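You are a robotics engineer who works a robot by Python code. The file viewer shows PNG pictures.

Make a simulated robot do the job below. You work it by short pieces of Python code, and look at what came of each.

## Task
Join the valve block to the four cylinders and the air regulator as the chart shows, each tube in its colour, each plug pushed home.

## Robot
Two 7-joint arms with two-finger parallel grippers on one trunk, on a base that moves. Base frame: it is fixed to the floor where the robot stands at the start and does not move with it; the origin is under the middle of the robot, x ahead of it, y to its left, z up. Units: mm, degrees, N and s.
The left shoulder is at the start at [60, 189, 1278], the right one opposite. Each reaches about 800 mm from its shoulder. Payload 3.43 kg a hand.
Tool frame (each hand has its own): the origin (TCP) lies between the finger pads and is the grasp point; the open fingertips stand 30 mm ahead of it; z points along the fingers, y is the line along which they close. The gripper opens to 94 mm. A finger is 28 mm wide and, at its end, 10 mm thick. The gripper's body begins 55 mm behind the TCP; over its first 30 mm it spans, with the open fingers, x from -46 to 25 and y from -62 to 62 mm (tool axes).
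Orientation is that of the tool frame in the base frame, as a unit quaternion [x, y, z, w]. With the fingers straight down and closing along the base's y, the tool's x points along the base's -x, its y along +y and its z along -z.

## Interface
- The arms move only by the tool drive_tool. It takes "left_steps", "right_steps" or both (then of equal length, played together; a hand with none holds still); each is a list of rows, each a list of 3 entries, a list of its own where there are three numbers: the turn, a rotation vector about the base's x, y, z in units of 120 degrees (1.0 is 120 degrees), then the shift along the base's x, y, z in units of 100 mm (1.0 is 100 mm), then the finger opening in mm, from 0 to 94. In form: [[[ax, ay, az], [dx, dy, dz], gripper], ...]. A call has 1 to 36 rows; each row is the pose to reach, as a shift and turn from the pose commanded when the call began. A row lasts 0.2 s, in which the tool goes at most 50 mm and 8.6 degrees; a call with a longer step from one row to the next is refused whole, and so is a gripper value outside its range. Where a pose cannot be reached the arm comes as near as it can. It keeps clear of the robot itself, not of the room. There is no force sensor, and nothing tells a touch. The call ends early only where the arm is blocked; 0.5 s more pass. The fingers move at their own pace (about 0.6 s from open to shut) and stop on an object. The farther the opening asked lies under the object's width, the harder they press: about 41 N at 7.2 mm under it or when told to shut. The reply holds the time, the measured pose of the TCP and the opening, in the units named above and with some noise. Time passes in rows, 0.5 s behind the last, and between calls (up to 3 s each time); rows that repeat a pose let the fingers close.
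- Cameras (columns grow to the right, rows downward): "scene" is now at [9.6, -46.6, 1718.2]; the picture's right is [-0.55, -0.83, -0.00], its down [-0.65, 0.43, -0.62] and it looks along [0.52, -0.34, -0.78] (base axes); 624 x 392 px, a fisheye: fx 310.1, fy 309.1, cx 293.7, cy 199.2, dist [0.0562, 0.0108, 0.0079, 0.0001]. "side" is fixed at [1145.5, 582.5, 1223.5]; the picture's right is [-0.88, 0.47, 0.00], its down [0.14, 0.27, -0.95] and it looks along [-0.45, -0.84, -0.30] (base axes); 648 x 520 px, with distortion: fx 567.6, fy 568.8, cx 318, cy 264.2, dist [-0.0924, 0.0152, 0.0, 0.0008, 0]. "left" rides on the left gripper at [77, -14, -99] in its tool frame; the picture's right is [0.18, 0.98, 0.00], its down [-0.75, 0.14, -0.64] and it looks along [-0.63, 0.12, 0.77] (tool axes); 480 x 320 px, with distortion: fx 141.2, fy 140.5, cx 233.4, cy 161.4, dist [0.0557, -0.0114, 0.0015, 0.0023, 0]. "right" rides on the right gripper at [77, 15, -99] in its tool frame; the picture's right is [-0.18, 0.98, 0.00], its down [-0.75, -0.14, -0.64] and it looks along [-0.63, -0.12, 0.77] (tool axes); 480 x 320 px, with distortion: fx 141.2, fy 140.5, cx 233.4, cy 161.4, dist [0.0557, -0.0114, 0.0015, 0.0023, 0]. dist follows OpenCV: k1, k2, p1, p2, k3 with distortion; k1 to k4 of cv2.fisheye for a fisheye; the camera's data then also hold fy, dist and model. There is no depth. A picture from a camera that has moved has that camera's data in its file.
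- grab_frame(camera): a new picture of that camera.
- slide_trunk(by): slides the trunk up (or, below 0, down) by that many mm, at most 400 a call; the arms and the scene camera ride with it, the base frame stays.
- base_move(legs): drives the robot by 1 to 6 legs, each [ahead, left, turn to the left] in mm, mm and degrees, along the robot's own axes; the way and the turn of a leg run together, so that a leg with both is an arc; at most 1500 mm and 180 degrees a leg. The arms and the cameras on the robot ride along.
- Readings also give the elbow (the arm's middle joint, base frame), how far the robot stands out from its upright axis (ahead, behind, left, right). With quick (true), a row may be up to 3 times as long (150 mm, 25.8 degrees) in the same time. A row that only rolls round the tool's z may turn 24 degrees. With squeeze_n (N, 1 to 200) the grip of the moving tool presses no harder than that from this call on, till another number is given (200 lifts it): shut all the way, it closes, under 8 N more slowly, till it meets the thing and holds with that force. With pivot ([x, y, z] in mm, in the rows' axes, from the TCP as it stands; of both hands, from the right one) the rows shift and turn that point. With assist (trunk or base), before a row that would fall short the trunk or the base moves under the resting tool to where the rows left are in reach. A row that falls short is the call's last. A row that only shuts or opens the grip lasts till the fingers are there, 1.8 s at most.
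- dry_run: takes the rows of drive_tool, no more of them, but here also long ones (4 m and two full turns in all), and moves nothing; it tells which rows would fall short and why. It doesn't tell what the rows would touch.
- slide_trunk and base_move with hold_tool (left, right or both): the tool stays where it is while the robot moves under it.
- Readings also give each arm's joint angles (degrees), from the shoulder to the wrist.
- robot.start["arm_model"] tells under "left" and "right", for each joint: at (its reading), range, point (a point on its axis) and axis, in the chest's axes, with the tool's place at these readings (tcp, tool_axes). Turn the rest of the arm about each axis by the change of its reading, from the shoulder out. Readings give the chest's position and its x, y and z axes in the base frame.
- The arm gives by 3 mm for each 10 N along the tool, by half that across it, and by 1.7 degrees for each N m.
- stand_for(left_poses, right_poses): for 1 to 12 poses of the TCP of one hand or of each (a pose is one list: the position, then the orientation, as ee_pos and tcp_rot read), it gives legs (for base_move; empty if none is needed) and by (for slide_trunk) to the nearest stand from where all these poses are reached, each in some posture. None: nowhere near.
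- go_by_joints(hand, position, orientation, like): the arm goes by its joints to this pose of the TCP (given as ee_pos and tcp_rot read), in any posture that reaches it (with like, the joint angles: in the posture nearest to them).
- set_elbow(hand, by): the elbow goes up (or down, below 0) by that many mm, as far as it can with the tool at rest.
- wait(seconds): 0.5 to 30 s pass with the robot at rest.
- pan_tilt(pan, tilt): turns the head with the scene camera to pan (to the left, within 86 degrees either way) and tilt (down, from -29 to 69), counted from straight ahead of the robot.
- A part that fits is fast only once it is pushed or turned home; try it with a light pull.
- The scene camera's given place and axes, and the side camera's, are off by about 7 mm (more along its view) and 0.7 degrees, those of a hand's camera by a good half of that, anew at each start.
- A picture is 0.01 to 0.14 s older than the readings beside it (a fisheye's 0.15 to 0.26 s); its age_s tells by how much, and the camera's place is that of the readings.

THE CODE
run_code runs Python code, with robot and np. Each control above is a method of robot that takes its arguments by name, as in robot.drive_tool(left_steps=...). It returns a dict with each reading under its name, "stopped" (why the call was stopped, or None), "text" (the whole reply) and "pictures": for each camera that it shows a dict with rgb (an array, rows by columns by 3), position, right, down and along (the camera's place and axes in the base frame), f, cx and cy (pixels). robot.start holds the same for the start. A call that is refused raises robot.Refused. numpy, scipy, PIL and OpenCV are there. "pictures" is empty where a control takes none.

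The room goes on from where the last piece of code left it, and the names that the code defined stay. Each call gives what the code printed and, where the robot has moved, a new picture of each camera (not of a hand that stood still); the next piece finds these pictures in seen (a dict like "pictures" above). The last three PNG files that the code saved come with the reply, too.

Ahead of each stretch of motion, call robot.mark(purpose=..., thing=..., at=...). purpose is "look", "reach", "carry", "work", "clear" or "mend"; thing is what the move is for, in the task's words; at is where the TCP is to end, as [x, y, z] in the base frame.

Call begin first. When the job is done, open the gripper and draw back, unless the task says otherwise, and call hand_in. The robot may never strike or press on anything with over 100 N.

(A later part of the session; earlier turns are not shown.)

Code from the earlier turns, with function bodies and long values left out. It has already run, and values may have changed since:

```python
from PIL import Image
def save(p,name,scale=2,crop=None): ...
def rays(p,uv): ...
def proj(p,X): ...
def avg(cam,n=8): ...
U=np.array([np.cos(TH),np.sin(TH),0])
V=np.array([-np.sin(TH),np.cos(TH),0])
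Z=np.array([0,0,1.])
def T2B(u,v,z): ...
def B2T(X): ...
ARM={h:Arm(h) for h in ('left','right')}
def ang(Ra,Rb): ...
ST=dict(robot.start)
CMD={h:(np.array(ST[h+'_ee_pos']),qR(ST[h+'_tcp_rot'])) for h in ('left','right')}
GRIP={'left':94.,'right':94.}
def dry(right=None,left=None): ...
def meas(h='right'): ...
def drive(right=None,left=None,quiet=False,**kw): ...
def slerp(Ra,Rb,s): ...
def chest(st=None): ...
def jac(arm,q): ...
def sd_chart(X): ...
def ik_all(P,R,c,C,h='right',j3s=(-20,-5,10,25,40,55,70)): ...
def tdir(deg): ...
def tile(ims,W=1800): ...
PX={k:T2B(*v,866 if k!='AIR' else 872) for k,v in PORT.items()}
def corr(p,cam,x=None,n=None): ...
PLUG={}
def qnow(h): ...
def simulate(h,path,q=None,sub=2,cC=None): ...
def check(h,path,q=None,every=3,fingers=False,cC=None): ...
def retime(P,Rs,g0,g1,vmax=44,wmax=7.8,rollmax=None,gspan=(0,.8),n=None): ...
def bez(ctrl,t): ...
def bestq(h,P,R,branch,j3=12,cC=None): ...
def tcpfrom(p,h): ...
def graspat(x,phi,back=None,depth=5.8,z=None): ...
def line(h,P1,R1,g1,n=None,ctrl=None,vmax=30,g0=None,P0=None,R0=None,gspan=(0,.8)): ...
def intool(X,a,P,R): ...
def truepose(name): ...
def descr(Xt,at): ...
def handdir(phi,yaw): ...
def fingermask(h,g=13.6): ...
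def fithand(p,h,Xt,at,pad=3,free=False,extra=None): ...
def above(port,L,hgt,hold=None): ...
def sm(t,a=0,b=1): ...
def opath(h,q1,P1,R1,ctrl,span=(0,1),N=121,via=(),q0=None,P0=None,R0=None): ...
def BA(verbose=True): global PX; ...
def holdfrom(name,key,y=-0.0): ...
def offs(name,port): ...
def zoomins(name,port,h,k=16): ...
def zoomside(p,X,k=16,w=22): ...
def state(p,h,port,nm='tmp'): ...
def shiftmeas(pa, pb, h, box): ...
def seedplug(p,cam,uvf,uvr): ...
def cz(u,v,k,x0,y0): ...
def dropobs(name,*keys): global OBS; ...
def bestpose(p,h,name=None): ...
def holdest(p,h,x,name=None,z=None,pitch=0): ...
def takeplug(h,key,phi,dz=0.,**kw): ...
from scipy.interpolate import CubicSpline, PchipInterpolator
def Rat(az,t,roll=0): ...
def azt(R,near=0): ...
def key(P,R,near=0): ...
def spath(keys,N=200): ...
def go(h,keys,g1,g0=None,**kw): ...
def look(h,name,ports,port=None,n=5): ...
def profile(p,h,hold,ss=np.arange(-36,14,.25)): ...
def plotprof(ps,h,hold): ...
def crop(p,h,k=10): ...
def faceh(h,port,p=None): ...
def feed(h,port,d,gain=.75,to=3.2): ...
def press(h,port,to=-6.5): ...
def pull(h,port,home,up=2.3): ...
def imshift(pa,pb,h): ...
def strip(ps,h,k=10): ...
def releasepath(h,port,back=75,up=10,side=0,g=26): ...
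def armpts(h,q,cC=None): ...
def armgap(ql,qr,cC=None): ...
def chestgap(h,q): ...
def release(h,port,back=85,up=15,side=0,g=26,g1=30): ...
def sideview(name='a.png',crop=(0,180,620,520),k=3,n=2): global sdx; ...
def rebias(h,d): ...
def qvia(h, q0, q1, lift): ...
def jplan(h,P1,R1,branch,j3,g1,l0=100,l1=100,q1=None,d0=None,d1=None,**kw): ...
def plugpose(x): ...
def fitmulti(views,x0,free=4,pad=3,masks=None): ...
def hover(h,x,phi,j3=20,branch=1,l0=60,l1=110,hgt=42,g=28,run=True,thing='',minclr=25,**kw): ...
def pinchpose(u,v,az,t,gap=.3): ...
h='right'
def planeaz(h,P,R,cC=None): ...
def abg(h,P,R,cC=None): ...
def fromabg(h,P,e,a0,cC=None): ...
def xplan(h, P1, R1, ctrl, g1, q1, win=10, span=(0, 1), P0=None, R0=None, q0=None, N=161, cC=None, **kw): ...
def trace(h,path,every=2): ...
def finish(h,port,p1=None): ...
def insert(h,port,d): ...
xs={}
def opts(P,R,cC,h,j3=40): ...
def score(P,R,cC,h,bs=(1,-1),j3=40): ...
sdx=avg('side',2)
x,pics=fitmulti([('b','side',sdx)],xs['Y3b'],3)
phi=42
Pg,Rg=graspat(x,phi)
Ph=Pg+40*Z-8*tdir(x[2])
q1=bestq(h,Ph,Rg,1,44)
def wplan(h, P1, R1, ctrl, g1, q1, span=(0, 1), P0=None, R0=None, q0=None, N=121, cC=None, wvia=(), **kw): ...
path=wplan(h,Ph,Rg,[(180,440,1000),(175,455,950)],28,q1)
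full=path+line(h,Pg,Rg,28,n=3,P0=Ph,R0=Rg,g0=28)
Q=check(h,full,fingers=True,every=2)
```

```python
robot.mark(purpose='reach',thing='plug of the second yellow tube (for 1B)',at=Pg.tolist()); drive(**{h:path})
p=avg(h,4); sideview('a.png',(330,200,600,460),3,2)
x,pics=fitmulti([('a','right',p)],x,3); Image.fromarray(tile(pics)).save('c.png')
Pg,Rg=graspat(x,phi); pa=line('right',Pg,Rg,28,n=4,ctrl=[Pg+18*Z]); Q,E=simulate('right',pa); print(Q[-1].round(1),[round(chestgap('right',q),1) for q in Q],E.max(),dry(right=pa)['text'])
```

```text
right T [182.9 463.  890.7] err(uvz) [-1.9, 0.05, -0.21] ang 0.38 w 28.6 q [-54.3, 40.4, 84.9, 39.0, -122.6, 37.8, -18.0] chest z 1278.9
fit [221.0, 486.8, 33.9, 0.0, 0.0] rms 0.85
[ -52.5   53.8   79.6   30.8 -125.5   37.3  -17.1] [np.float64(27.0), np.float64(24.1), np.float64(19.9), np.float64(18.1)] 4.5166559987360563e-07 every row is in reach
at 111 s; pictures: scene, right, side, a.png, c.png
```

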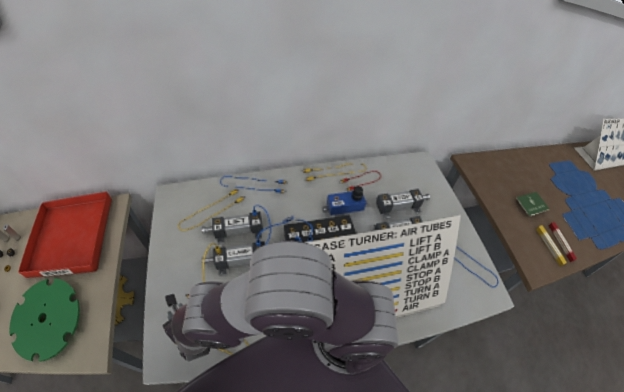

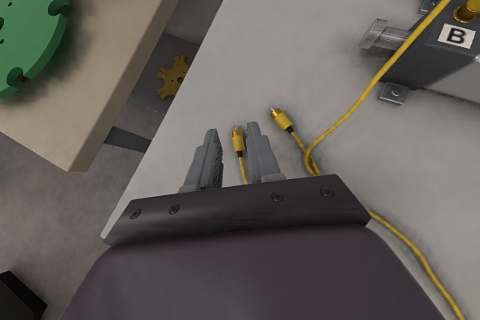

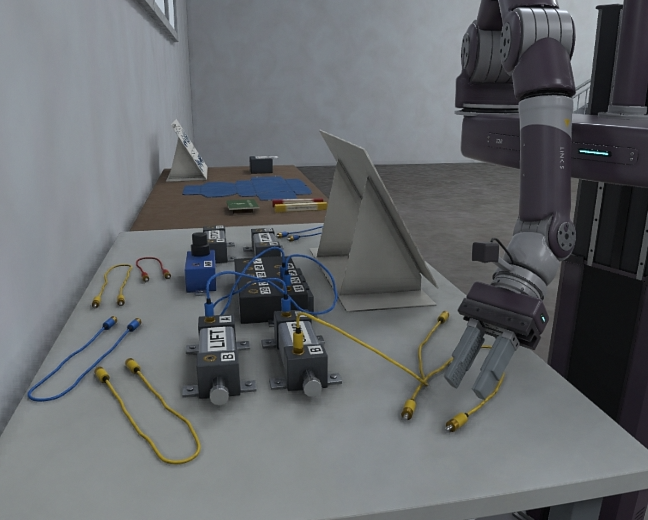

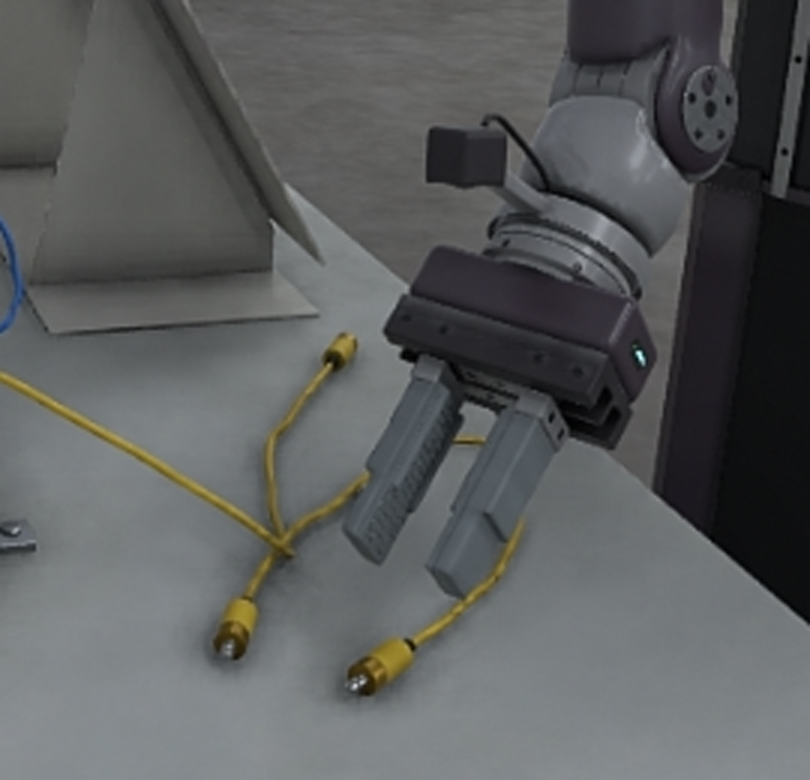

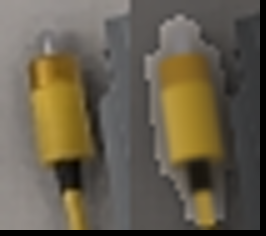

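```python
def biasnow(h,p,apply=True,w=.8):
    P,R=tcpfrom(p,h); Pm,Rm=meas(h); e1=B2T(P)-B2T(CMD[h][0]); e2=B2T(Pm)-B2T(CMD[h][0]); e=.6*e1+.4*e2
    print('bias cam',e1.round(2).tolist(),'meas',e2.round(2).tolist(),'ang %.2f %.2f'%(ang(R,CMD[h][1]),ang(Rm,CMD[h][1])))
    if apply: rebias(h,w*e)
biasnow(h,p)
PLUG['tmp']=x; p=takeplug(h,'tmp',phi); del PLUG['tmp']
HOLD,pic=holdest(p,h,x); print(HOLD)
save(p,'b.png',6,(180,80,290,190)); Image.fromarray(pic).save('c.png')
```

```text
bias cam [-1.63, -0.5, -0.01] meas [-1.9, 0.05, -0.21] ang 0.36 0.38
right T [192.3 467.6 850.3] err(uvz) [-0.5, -0.09, -0.61] ang 0.25 w 12.1 q [-52.9, 53.4, 79.7, 31.3, -125.0, 37.5, -17.4] chest z 1278.9
from table: face [5.46, 0.42, 41.83] phi 42.1 yaw -0.0 depth 6.3 foot s -21.6 front corner s -3.2
in hand face [4.98, 0.51, 41.3] phi 42.1 yaw 0.0 depth 6.3 foot s -20.9 front corner s -2.5 x [-0.71, 0.51] e 5.5
(array([ 5. , -0.5, 41.3]), array([0.7, 0. , 0.7]))
at 113 s; pictures: scene, right, side, b.png, c.png
```

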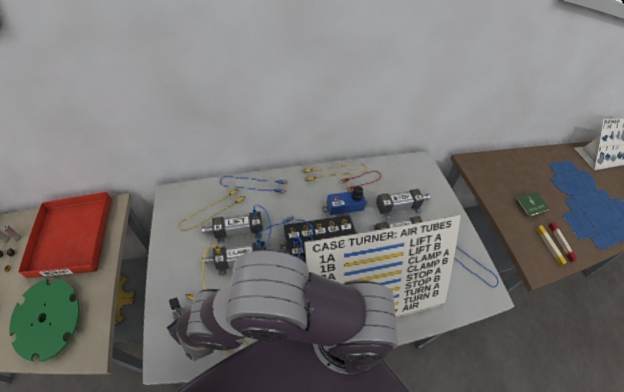

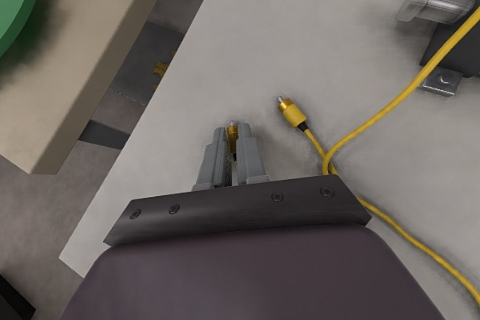

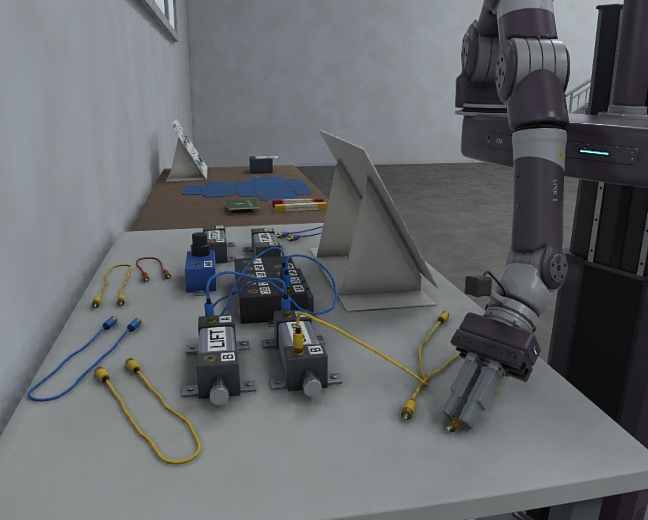

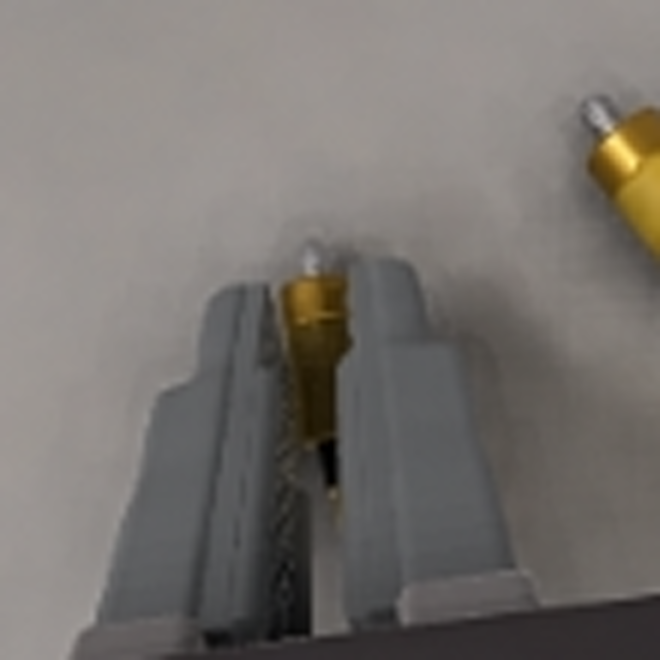

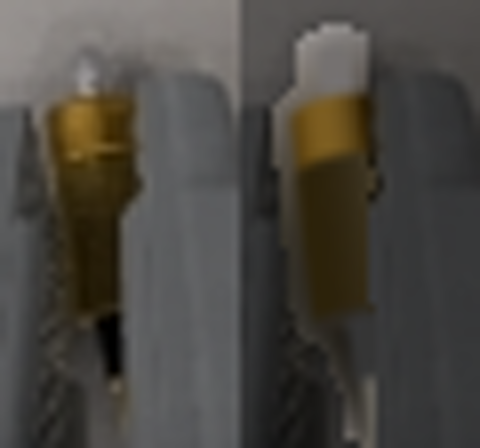

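```python
sc=avg('scene',8); sdx=avg('side',6)
save(sc,'b.png',12,(235,195,335,275)); save(sdx,'a.png',10,(190,235,350,340))
for k in ('1A','2A','1B','2B','3B','CA','LA'):
    print(k,((proj(corr(sc,'scene'),PX[k])[0]-[235,195]+.5)*12).round(0),((proj(corr(sdx,'side'),PX[k])[0]-[190,235]+.5)*10).round(0))
```

```text
1A [732. 600.] [970. 544.]
2A [895. 574.] [940. 463.]
1B [693. 415.] [635. 564.]
2B [851. 391.] [619. 482.]
3B [1006.  367.] [603. 406.]
CA [288. 616.] [965. 803.]
LA [243. 255.] [201. 854.]
at 113 s; pictures: b.png, a.png
```

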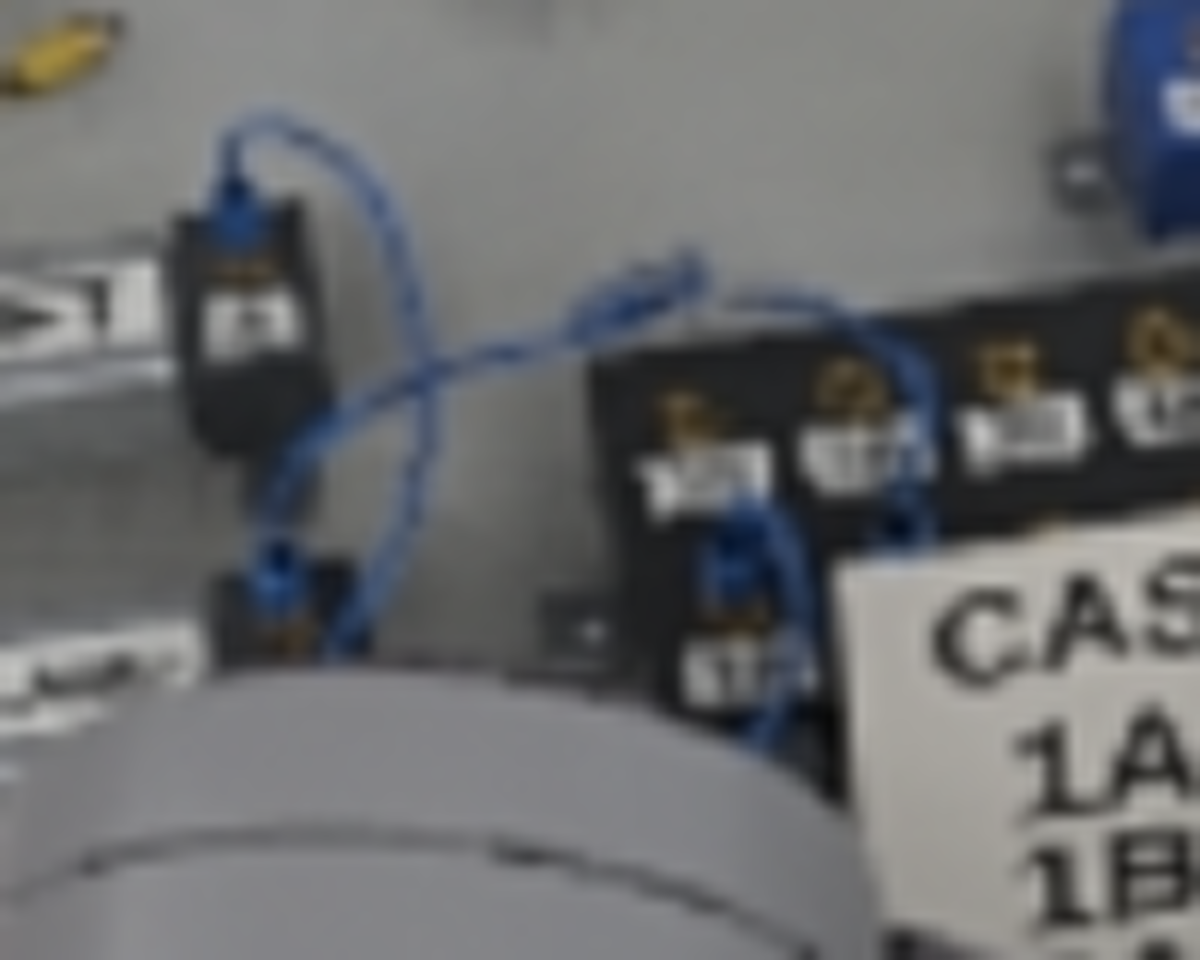

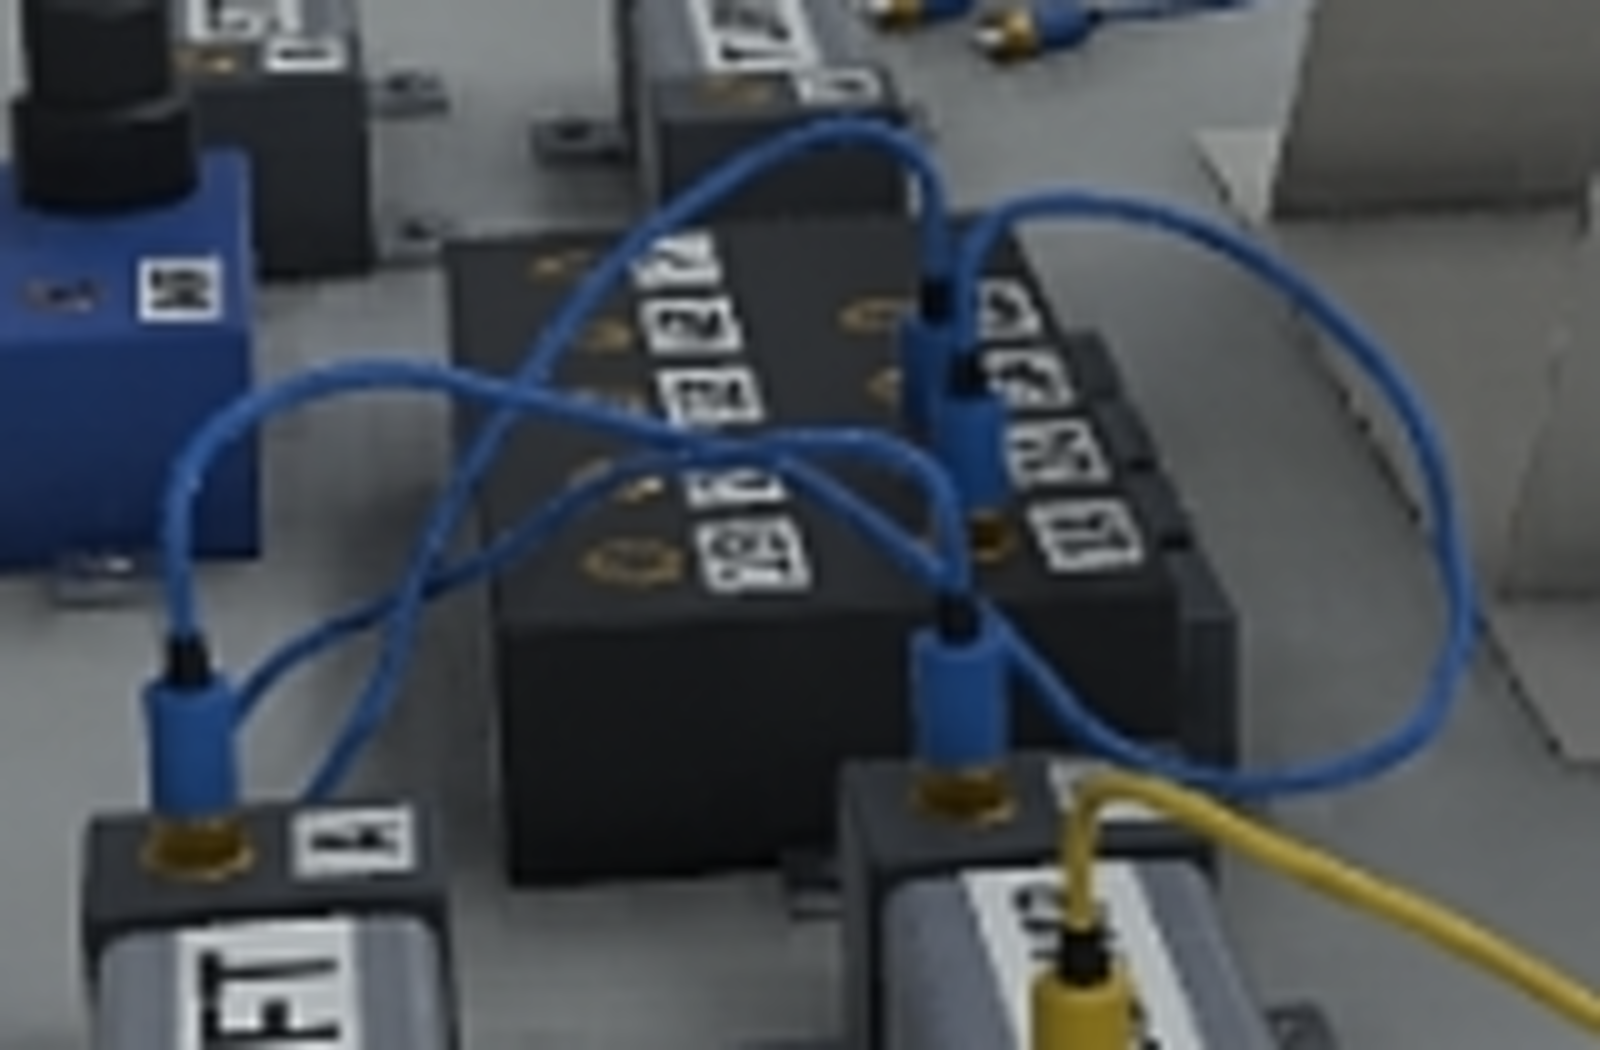

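```python
def curve3d(pa,A,pb,B,n=200):
    A=np.array(A,float); B=np.array(B,float); s=np.r_[0,np.cumsum(np.linalg.norm(np.diff(B,axis=0),axis=1))]; Bi=PchipInterpolator(s,B)(np.linspace(0,s[-1],n))
    Da=rays(pa,A); Db=rays(pb,Bi); oa,ob=np.array(pa['position']),np.array(pb['position']); out=[]
    for i,d in enumerate(Da):
        nn=np.cross(d,Db); dist=(nn@(ob-oa))/np.linalg.norm(nn,axis=1); js=np.where(dist[:-1]*dist[1:]<=0)[0]
        if not len(js): js=[np.argmin(abs(dist))]
        j=min(js,key=lambda j:abs(j/n-i/(len(A)-1))); t=np.linalg.lstsq(np.c_[d,-Db[j]],ob-oa,rcond=None)[0]; out.append(np.r_[B2T(oa+d*t[0]),dist[j]])
    return np.array(out)
zs=lambda L:[cz(a,b,10,190,235) for a,b in L]; zc=lambda L:[cz(a,b,12,235,195) for a,b in L]
cs,cc=corr(sdx,'side'),corr(sc,'scene')
print(curve3d(cs,zs([(930,200),(850,125),(750,170),(650,235),(550,350),(480,460),(420,580),(380,700),(310,800)]),cc,zc([(905,520),(925,470),(925,400),(890,340),(830,305),(760,298),(690,295),(620,315),(570,325)])).round(0))
print(curve3d(cs,zs([(950,520),(900,445),(800,440),(650,460),(550,520),(450,580),(330,640),(240,710)]),cc,zc([(275,550),(275,490),(320,425),(420,380),(500,352),(580,320),(650,272),(700,260)])).round(0))
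print(curve3d(cs,zs([(180,520),(250,410),(370,370),(520,395),(680,440),(800,480),(940,570)]),cc,zc([(232,170),(240,130),(280,120),(340,160),(400,250),(428,380),(415,510),(370,610),(340,650)])).round(0))
```

```text
[[364.  38. 919.  -0.]
 [378.  35. 933.  -0.]
 [397.  36. 926.  -0.]
 [416.  43. 917.  -0.]
 [436.  61. 902.  -0.]
 [450.  80. 889.   0.]
 [462.  91. 871.   0.]
 [470. 105. 855.   0.]
 [483. 102. 835.   0.]]
[[382. 203. 917.  -0.]
 [389. 200. 929.  -0.]
 [404. 187. 926.  -0.]
 [425. 148. 910.  -0.]
 [441. 128. 894.  -0.]
 [457. 110. 878.  -0.]
 [478.  93. 861.  -0.]
 [495.  72. 841.  -0.]]
[[501. 200. 924.  -1.]
 [489. 178. 933.   0.]
 [470. 168. 935.   0.]
 [446. 160. 927.   0.]
 [420. 158. 917.   1.]
 [401. 162. 910.   1.]
 [380. 172. 897.   0.]]
at 113 s; pictures: none, as the robot has not moved
```

```python
port='1B'; P2,R2=above(port,-90,20); q1=bestq(h,P2,R2,-1,44); print(q1.round(0),B2T(P2))
path=wplan(h,P2,R2,[(195,468,960),(260,390,1000),(400,260,1040),(423,120,1060),(423,95,965)],0,q1,span=(.04,.9))
Q=check(h,path,fingers=True,every=2); print(dry(**{h:path})['text'],min(chestgap(h,q) for q in Q)); trace(h,path,2)
```

```text
[  41.   61.   44.   42. -132.  -59.   37.] [423.5  63.3 923.9]
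0 [194. 467. 865.] [ -52   49   81   33 -125   37  -18] e 0.000 clr 15 table
2 [214. 445. 928.] [ -46   27   86   47 -120   27  -19] e 0.000 clr 75 table
4 [245. 409. 963.] [ -37   16   84   58 -115   17  -20] e 0.000 clr 109 table
6 [276. 371. 985.] [ -27   12   78   67 -109    8  -20] e 0.000 clr 96 plugCB
8 [ 306.  332. 1001.] [ -17   14   67   76 -105    0  -20] e 0.000 clr 83 plugCB
10 [ 334.  291. 1011.] [  -6   21   52   86 -104   -7  -16] e 0.000 clr 88 plugCB
12 [ 360.  249. 1017.] [   4   29   37   94 -110  -15   -6] e 0.000 clr 85 plugCA
14 [ 384.  205. 1018.] [  14   37   28   94 -117  -25    6] e 0.000 clr 78 plugCA
16 [ 403.  160. 1010.] [  24   45   22   90 -123  -35   17] e 0.000 clr 80 plugCA
18 [418. 114. 986.] [  33   56   18   81 -127  -47   26] e 0.000 clr 66 plug1A
20 [423.  71. 936.] [  40   70   15   69 -129  -55   31] e 0.000 clr 35 valve
21 [423.  63. 924.] [  41   72   14   68 -128  -55   30] e 0.000 clr 23 valve
rows 22 min clr 15 table at 0 max e 0.000 max dq [ 5. 11.  8.  7.  4.  6.  6.] steps 36.5 7.5
every row is in reach 24.318085256841655
0 [222. 486. 841.] [34. 48. -0.] | 2 [240. 461. 900.] [27. 40.  4.] | 4 [269. 422. 931.] [15. 32. 10.] | 6 [297. 381. 950.] [ 1. 23. 15.] | 8 [324. 341. 964.] [-13.  14.  18.] | 10 [348. 300. 973.] [-28.   4.  20.] | 12 [371. 259. 978.] [-44.  -6.  20.] | 14 [391. 217. 979.] [-58. -16.  17.] | 16 [407. 176. 971.] [-71. -26.  13.] | 18 [419. 135. 950.] [-82. -36.   6.] | 20 [423.  96. 902.] [-89. -42.  -0.] | 21 [424.  87. 890.] [-90. -42.   0.] |
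at 113 s; pictures: scene, side
```

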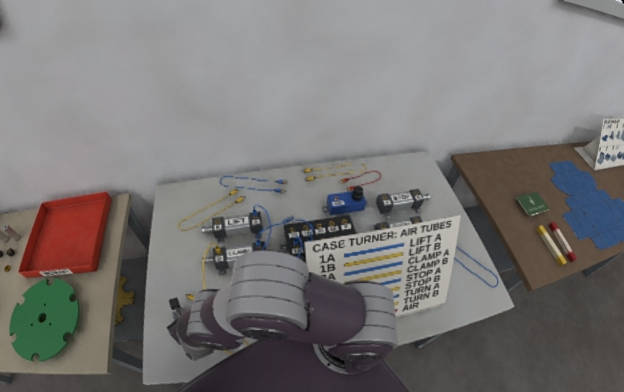

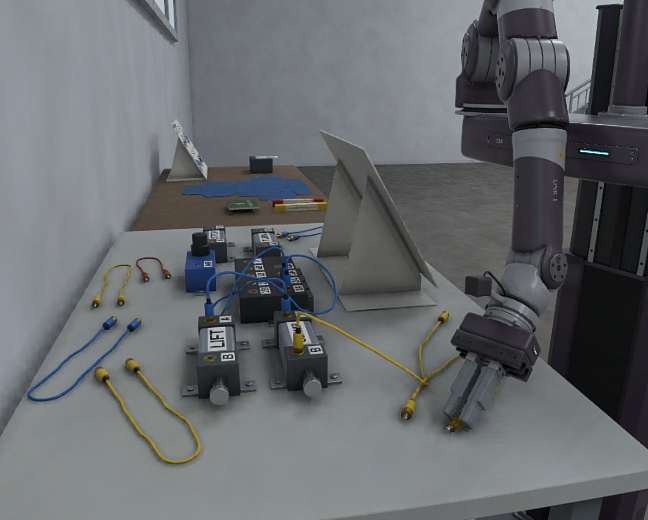

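```python
def chartclr(h,q,cC=None):
    X,r=armpts(h,q,cC); Xt=B2T(X); return min((sd_chart(Xt)-r).min(),(752-Xt[:,0]-r).min())
def anyelbow(h,path,cC=None,j3s=(-10,5,20,35,50,65,80)):
    cC=cC or chest(); out={}
    for P,R,g in path:
        for q in ik_all(P,R,*cC,h,j3s=j3s): out[int(q[2])]=min(out.get(int(q[2]),999),round(chartclr(h,q,cC)))
    print('chart/wall clr by elbow',dict(sorted(out.items()))); return min(out.values())
m=anyelbow(h,path)
if m>25:
    robot.mark(purpose='carry',thing='yellow plug to 1B',at=P2.tolist()); drive(**{h:path})
    p=avg(h,5); save(p,'b.png',3); sideview('a.png',(170,200,560,450),4,2)
```

```text
chart/wall clr by elbow {-10: 94, 5: 94, 20: 94, 35: 94, 50: 89, 65: 62, 80: 94}
right T [422.8  64.2 923.6] err(uvz) [-0.69, 0.95, -0.26] ang 0.19 w 12.1 q [41.0, 70.2, 17.1, 67.5, -128.2, -54.2, 29.9] chest z 1279.3
at 118 s; pictures: scene, right, side, b.png, a.png
```

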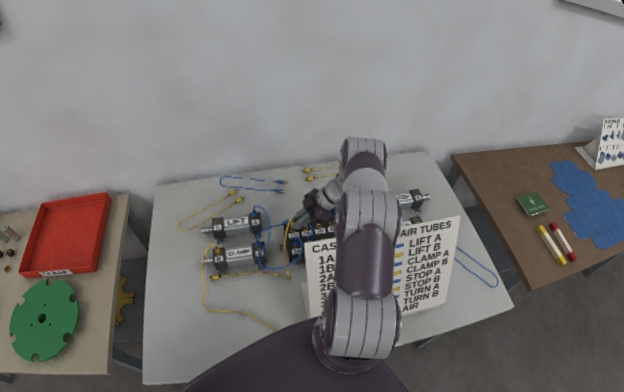

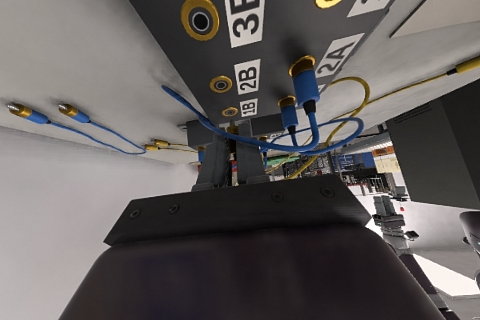

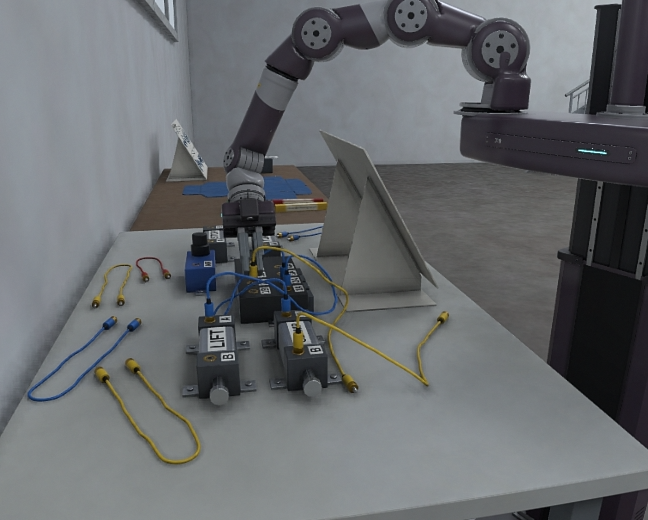

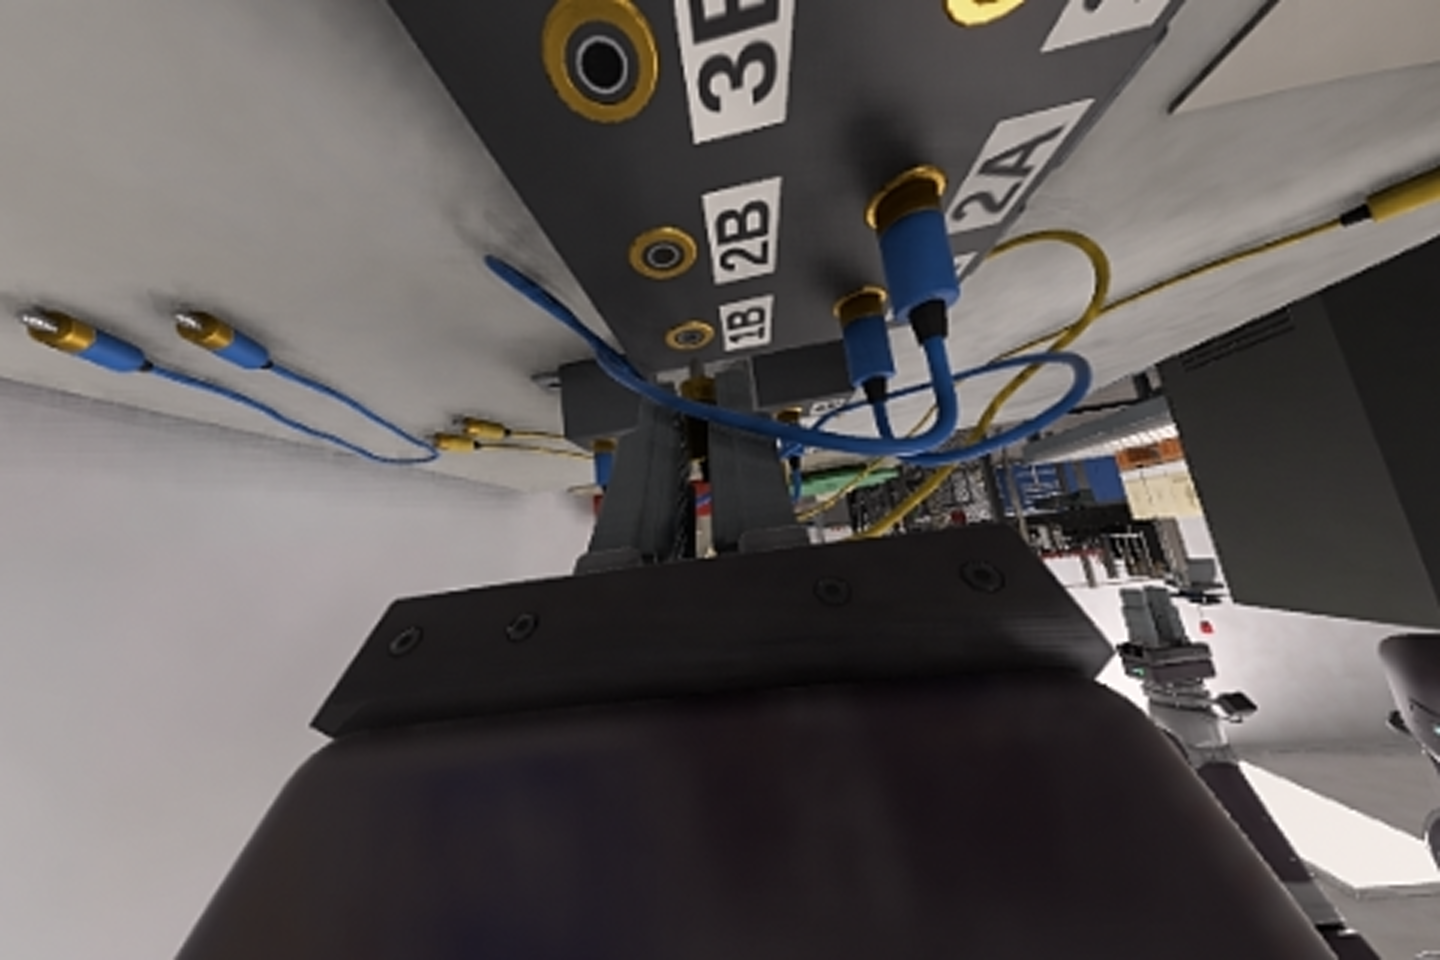

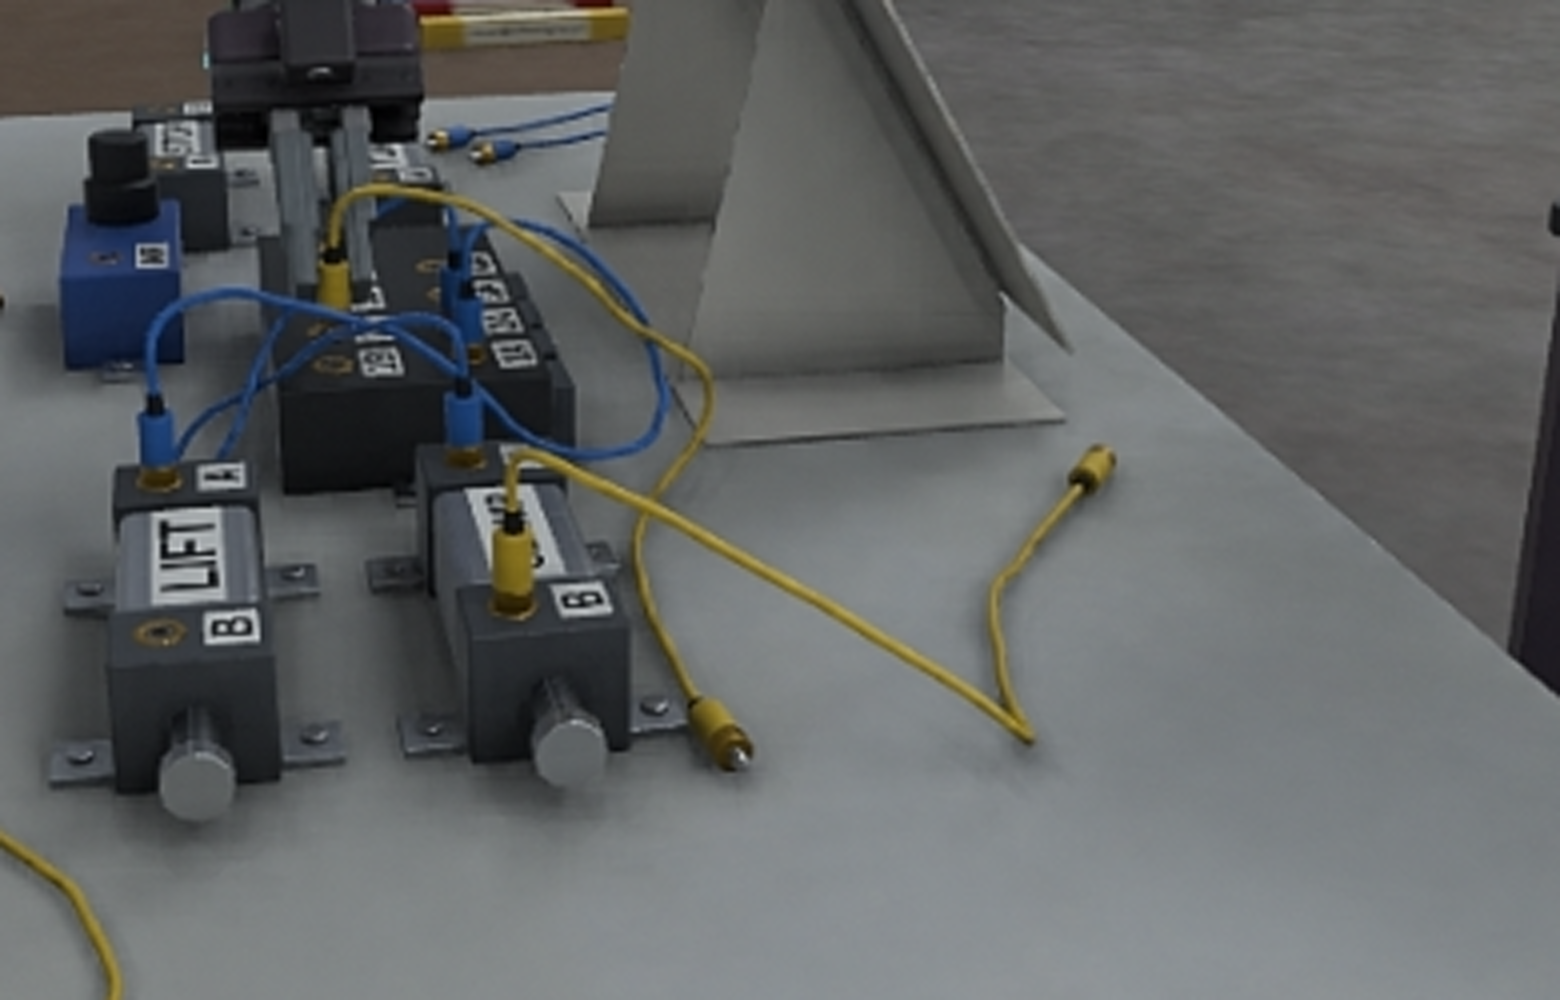

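```python
p,sdx,pics=look(h,'R10',['1B','2B','3B']); BA(False); d=offs('R10',port)
Image.fromarray(tile([zoomins('R10',port,h)]+list(pics))).save('c.png')
```

```text
R10 1B [424.   86.7] amp 57 rel 0.15; R10 2B [423.7  43.5] amp 65 rel 0.13; R10 3B outside

R10 pin-port (u,v) [-0.61, 0.72] face height 18.20 tilt [-0.08, -0.21] VN [0.11, 0.07, -0.15, -0.02, 0.0, 0.01]
at 118 s; pictures: c.png
```

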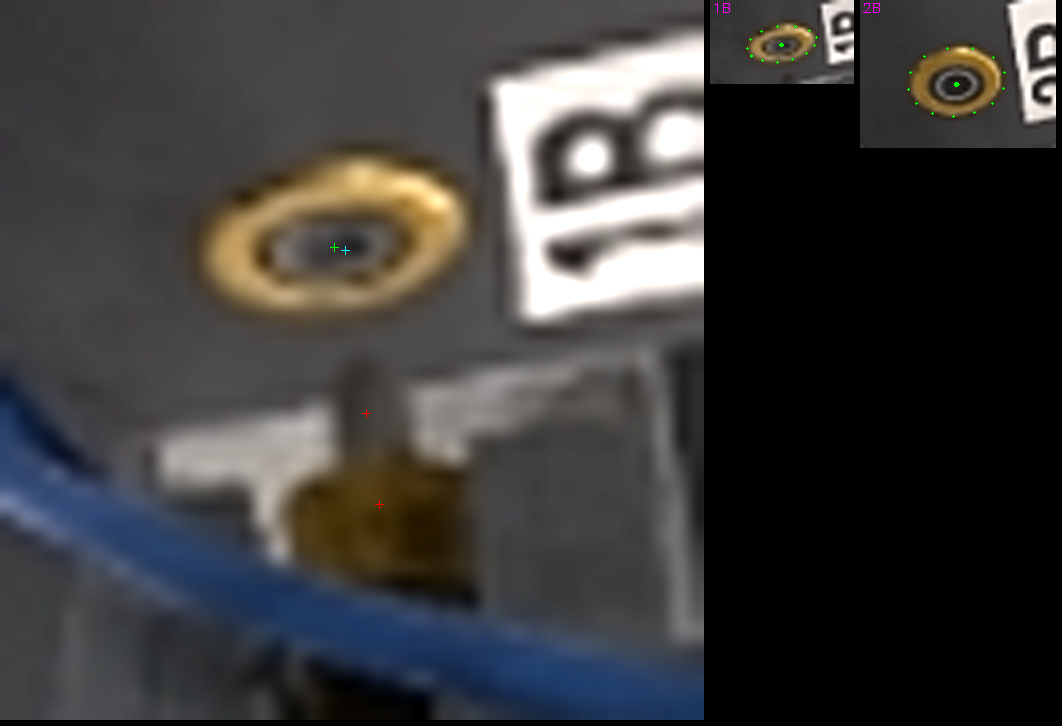

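```python
print(B2T(PX['1B']))
ok,ps=insert(h,port,d); Image.fromarray(strip(ps,h)).save('c.png'); print(ok)
sideview('a.png',(210,230,320,320),10,2)
```

```text
[424.   87.4 869.9]
right T [423.1  62.5 911.8] err(uvz) [-0.85, -0.22, 4.71] ang 0.53 w 12.1 q [41.3, 73.2, 16.5, 64.8, -128.0, -55.0, 29.6] chest z 1279.6
   face h 7.97 (cmd 3.20) lag 4.77 lateral [0.73, -0.78]
DID NOT ENTER
False
at 119 s; pictures: scene, right, side, c.png, a.png
```

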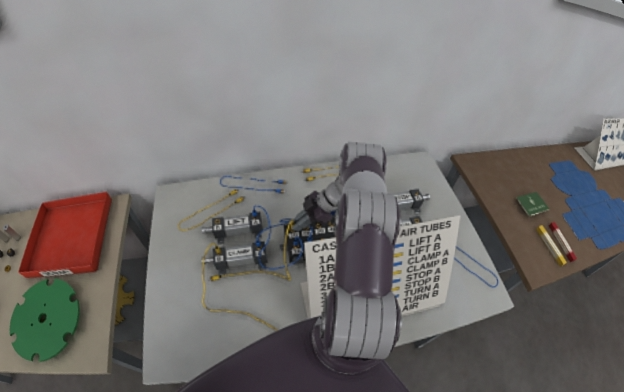

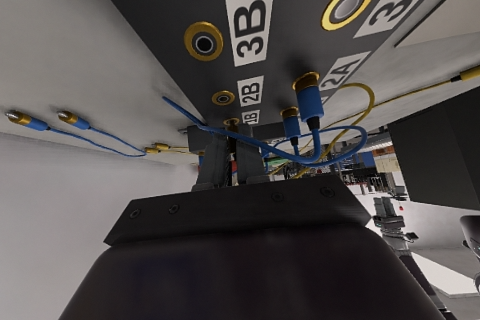

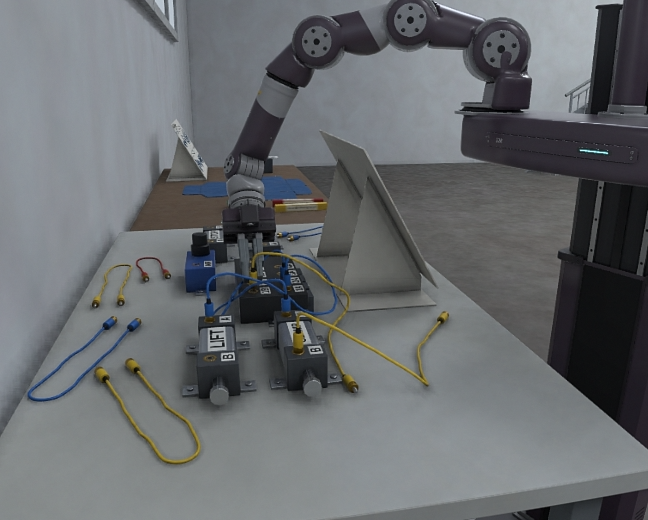

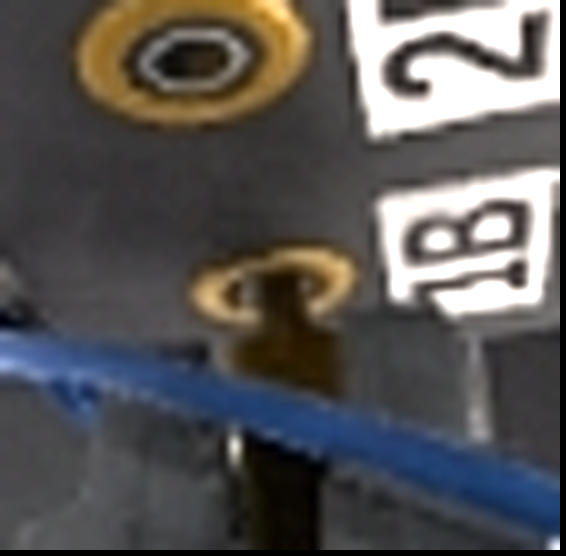

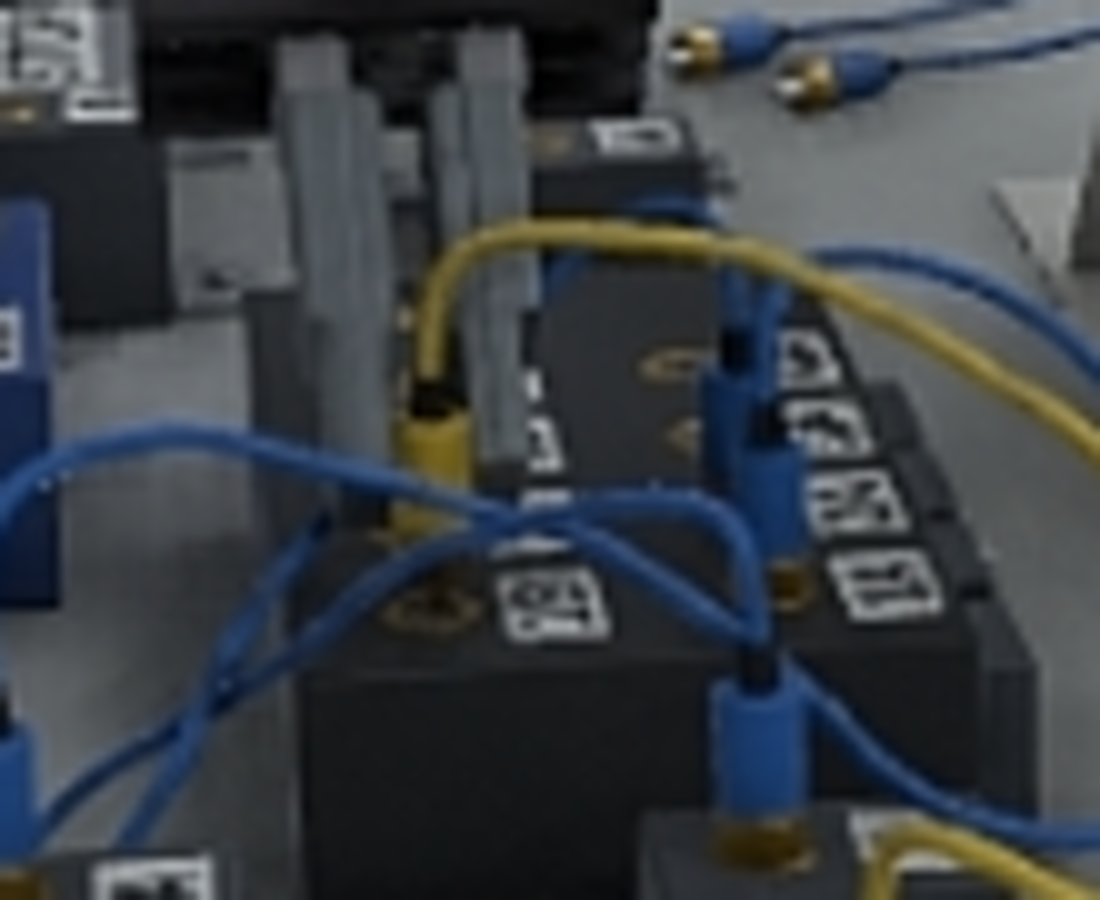

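```python
p,sdx,pics=look(h,'R11',['2B','3B','3A']); BA(False); d=offs('R11',port); d0=offs('R10',port)
print(B2T(PX['1B']),B2T(PX['2B']),B2T(PX['3B']))
Image.fromarray(tile([zoomins('R11',port,h,20)]+list(pics))).save('c.png')
```

```text
R11 2B [425.2  42.8] amp 52 rel 0.14; R11 3B outside
R11 3A outside

R11 pin-port (u,v) [-0.19, -0.53] face height 8.00 tilt [0.12, 0.47] VN [1.02, -0.11, 0.02, 0.01, 0.05, 0.02]
R10 pin-port (u,v) [-0.57, 0.73] face height 18.17 tilt [-0.07, -0.22] VN [-0.2, 0.01, -0.21, -0.02, -0.01, -0.0]
[424.3  87.2 869.9] [423.9  43.1 869.9] [423.5  -0.9 869.9]
at 119 s; pictures: c.png
```

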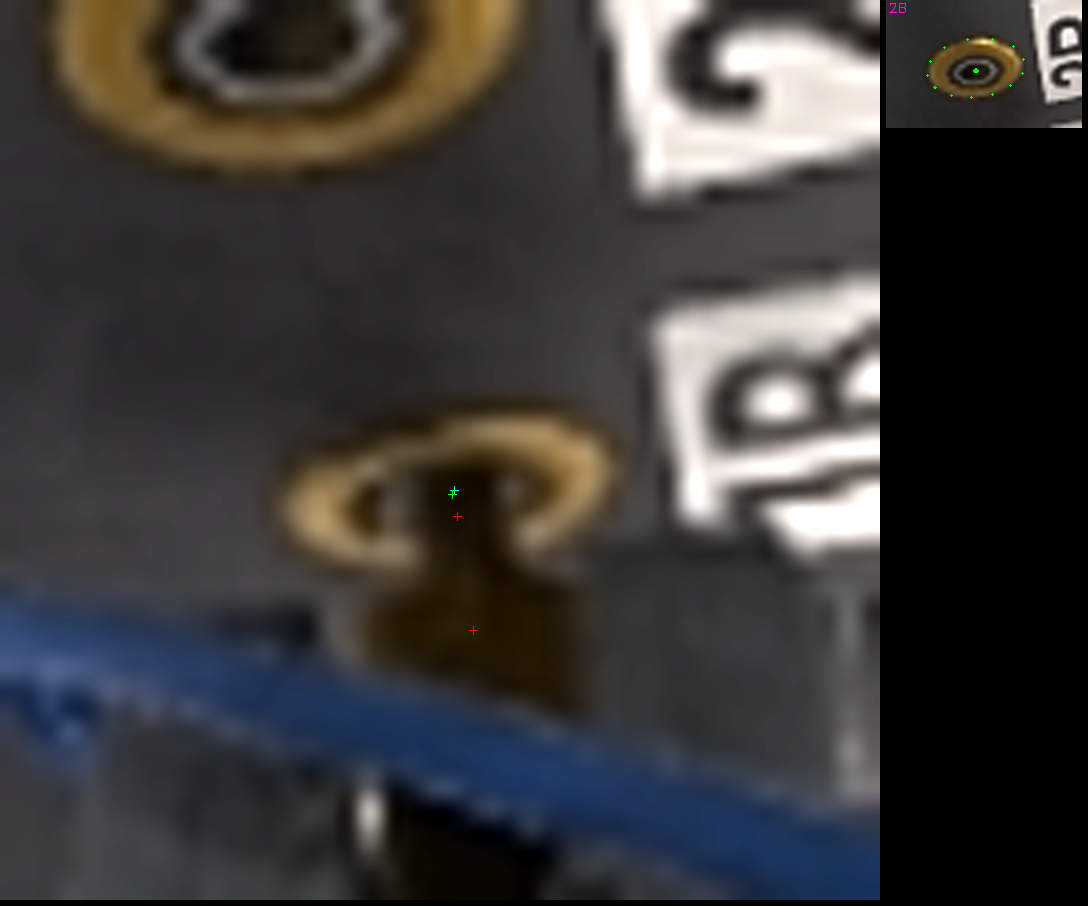

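```python
HOLD=(np.array([HOLD[0][0],0.1,HOLD[0][2]]),HOLD[1])
def refeed(h,port,du,dv,lift=9.5,to=3.2):
    Pc,Rc=CMD[h]; hc=(Pc+Rc@HOLD[0])[2]-PX[port][2]; lat=du*U+dv*V
    drive(**{h:[(Pc+lat*s+(z-hc)*Z,Rc,0) for s,z in ((.6,lift),(1,lift),(1,6),(1,to))]})
    return faceh(h,port)
Pc,Rc=CMD[h]; print('cmd pin',(B2T(Pc+Rc@HOLD[0])-B2T(PX[port])).round(2))
f1,c1,p1=refeed(h,port,.9,.6)
Image.fromarray(tile([state(avg(h,4),h,port)])).save('c.png')
```

```text
cmd pin [-0.4 -0.5  3.3]
right T [424.3  62.9 909.3] err(uvz) [-0.51, -0.44, 2.28] ang 0.50 w 12.0 q [41.2, 73.7, 16.3, 64.4, -128.4, -55.0, 30.1] chest z 1279.7
   face h 5.48 (cmd 3.20) lag 2.28 lateral [0.48, -0.32]
cam-derived err [0.43, -0.75, 2.07] ang 0.34
tmp pin-port (u,v) [0.83, -0.42] face height 5.39 tilt [0.0, 0.29] VN [0.0, 0.0, 0.0, 0.0, 0.0, 0.0]
at 120 s; pictures: scene, side, c.png
```

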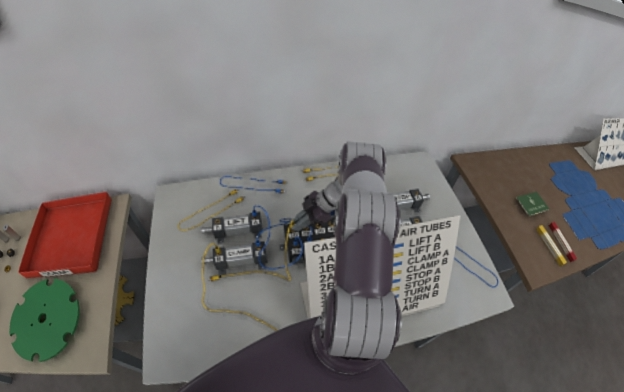

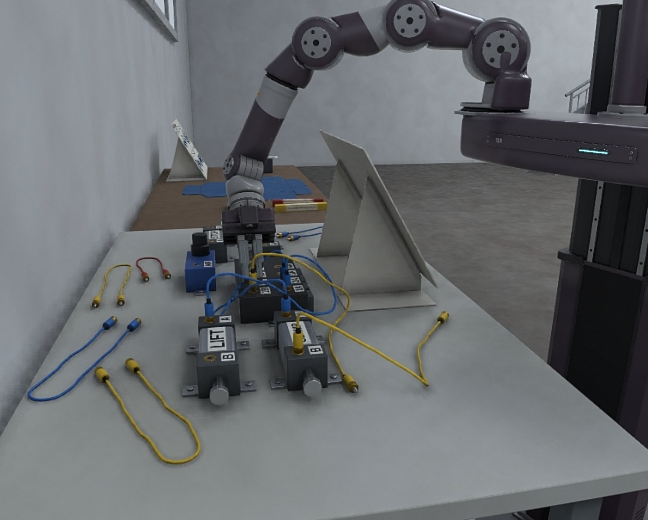

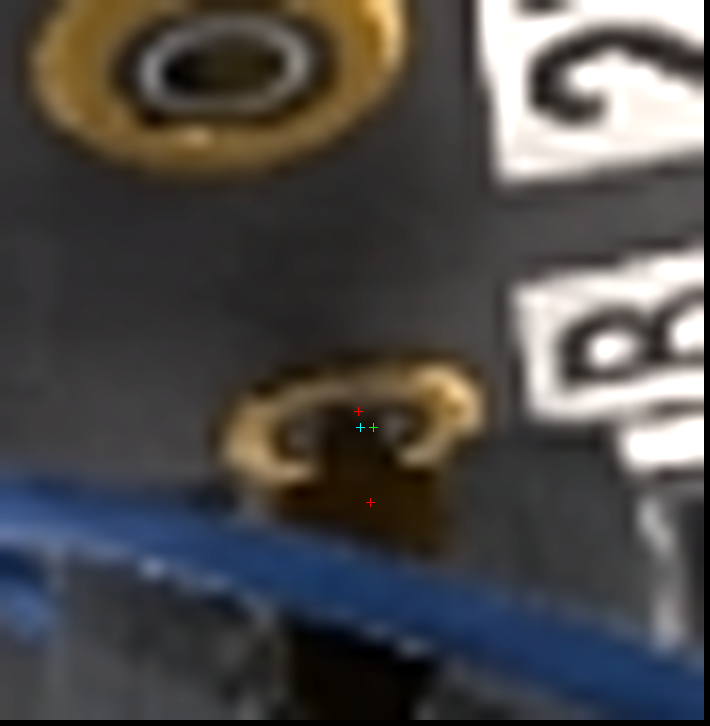

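```python
ok,ps=finish(h,port); Image.fromarray(strip([p1]+ps,h)).save('c.png'); print(ok)
sideview('a.png',(290,270,480,410),7,4)
sc=avg('scene',6); save(sc,'b.png',8,(180,210,320,350))
```

```text
right T [424.6  63.4 903.9] err(uvz) [-0.24, 0.06, 6.58] ang 0.57 w 12.0 q [41.2, 75.3, 15.9, 63.0, -128.3, -55.3, 30.2] chest z 1279.2
   face h 0.40 (cmd -6.50) lag 6.90 lateral [-0.29, 0.29]
right T [424.8  64.  904.2] err(uvz) [-0.01, 0.66, -2.52] ang 0.48 w 12.0 q [40.9, 73.9, 16.4, 64.4, -128.5, -54.2, 30.3] chest z 1279.4
   face h 0.49 (cmd 2.90) lag -2.41 lateral [0.12, 0.42]
   shift press->pull px [-0.20000000298023224, -0.7200000286102295]
True
at 122 s; pictures: scene, right, side, c.png, a.png, b.png
```

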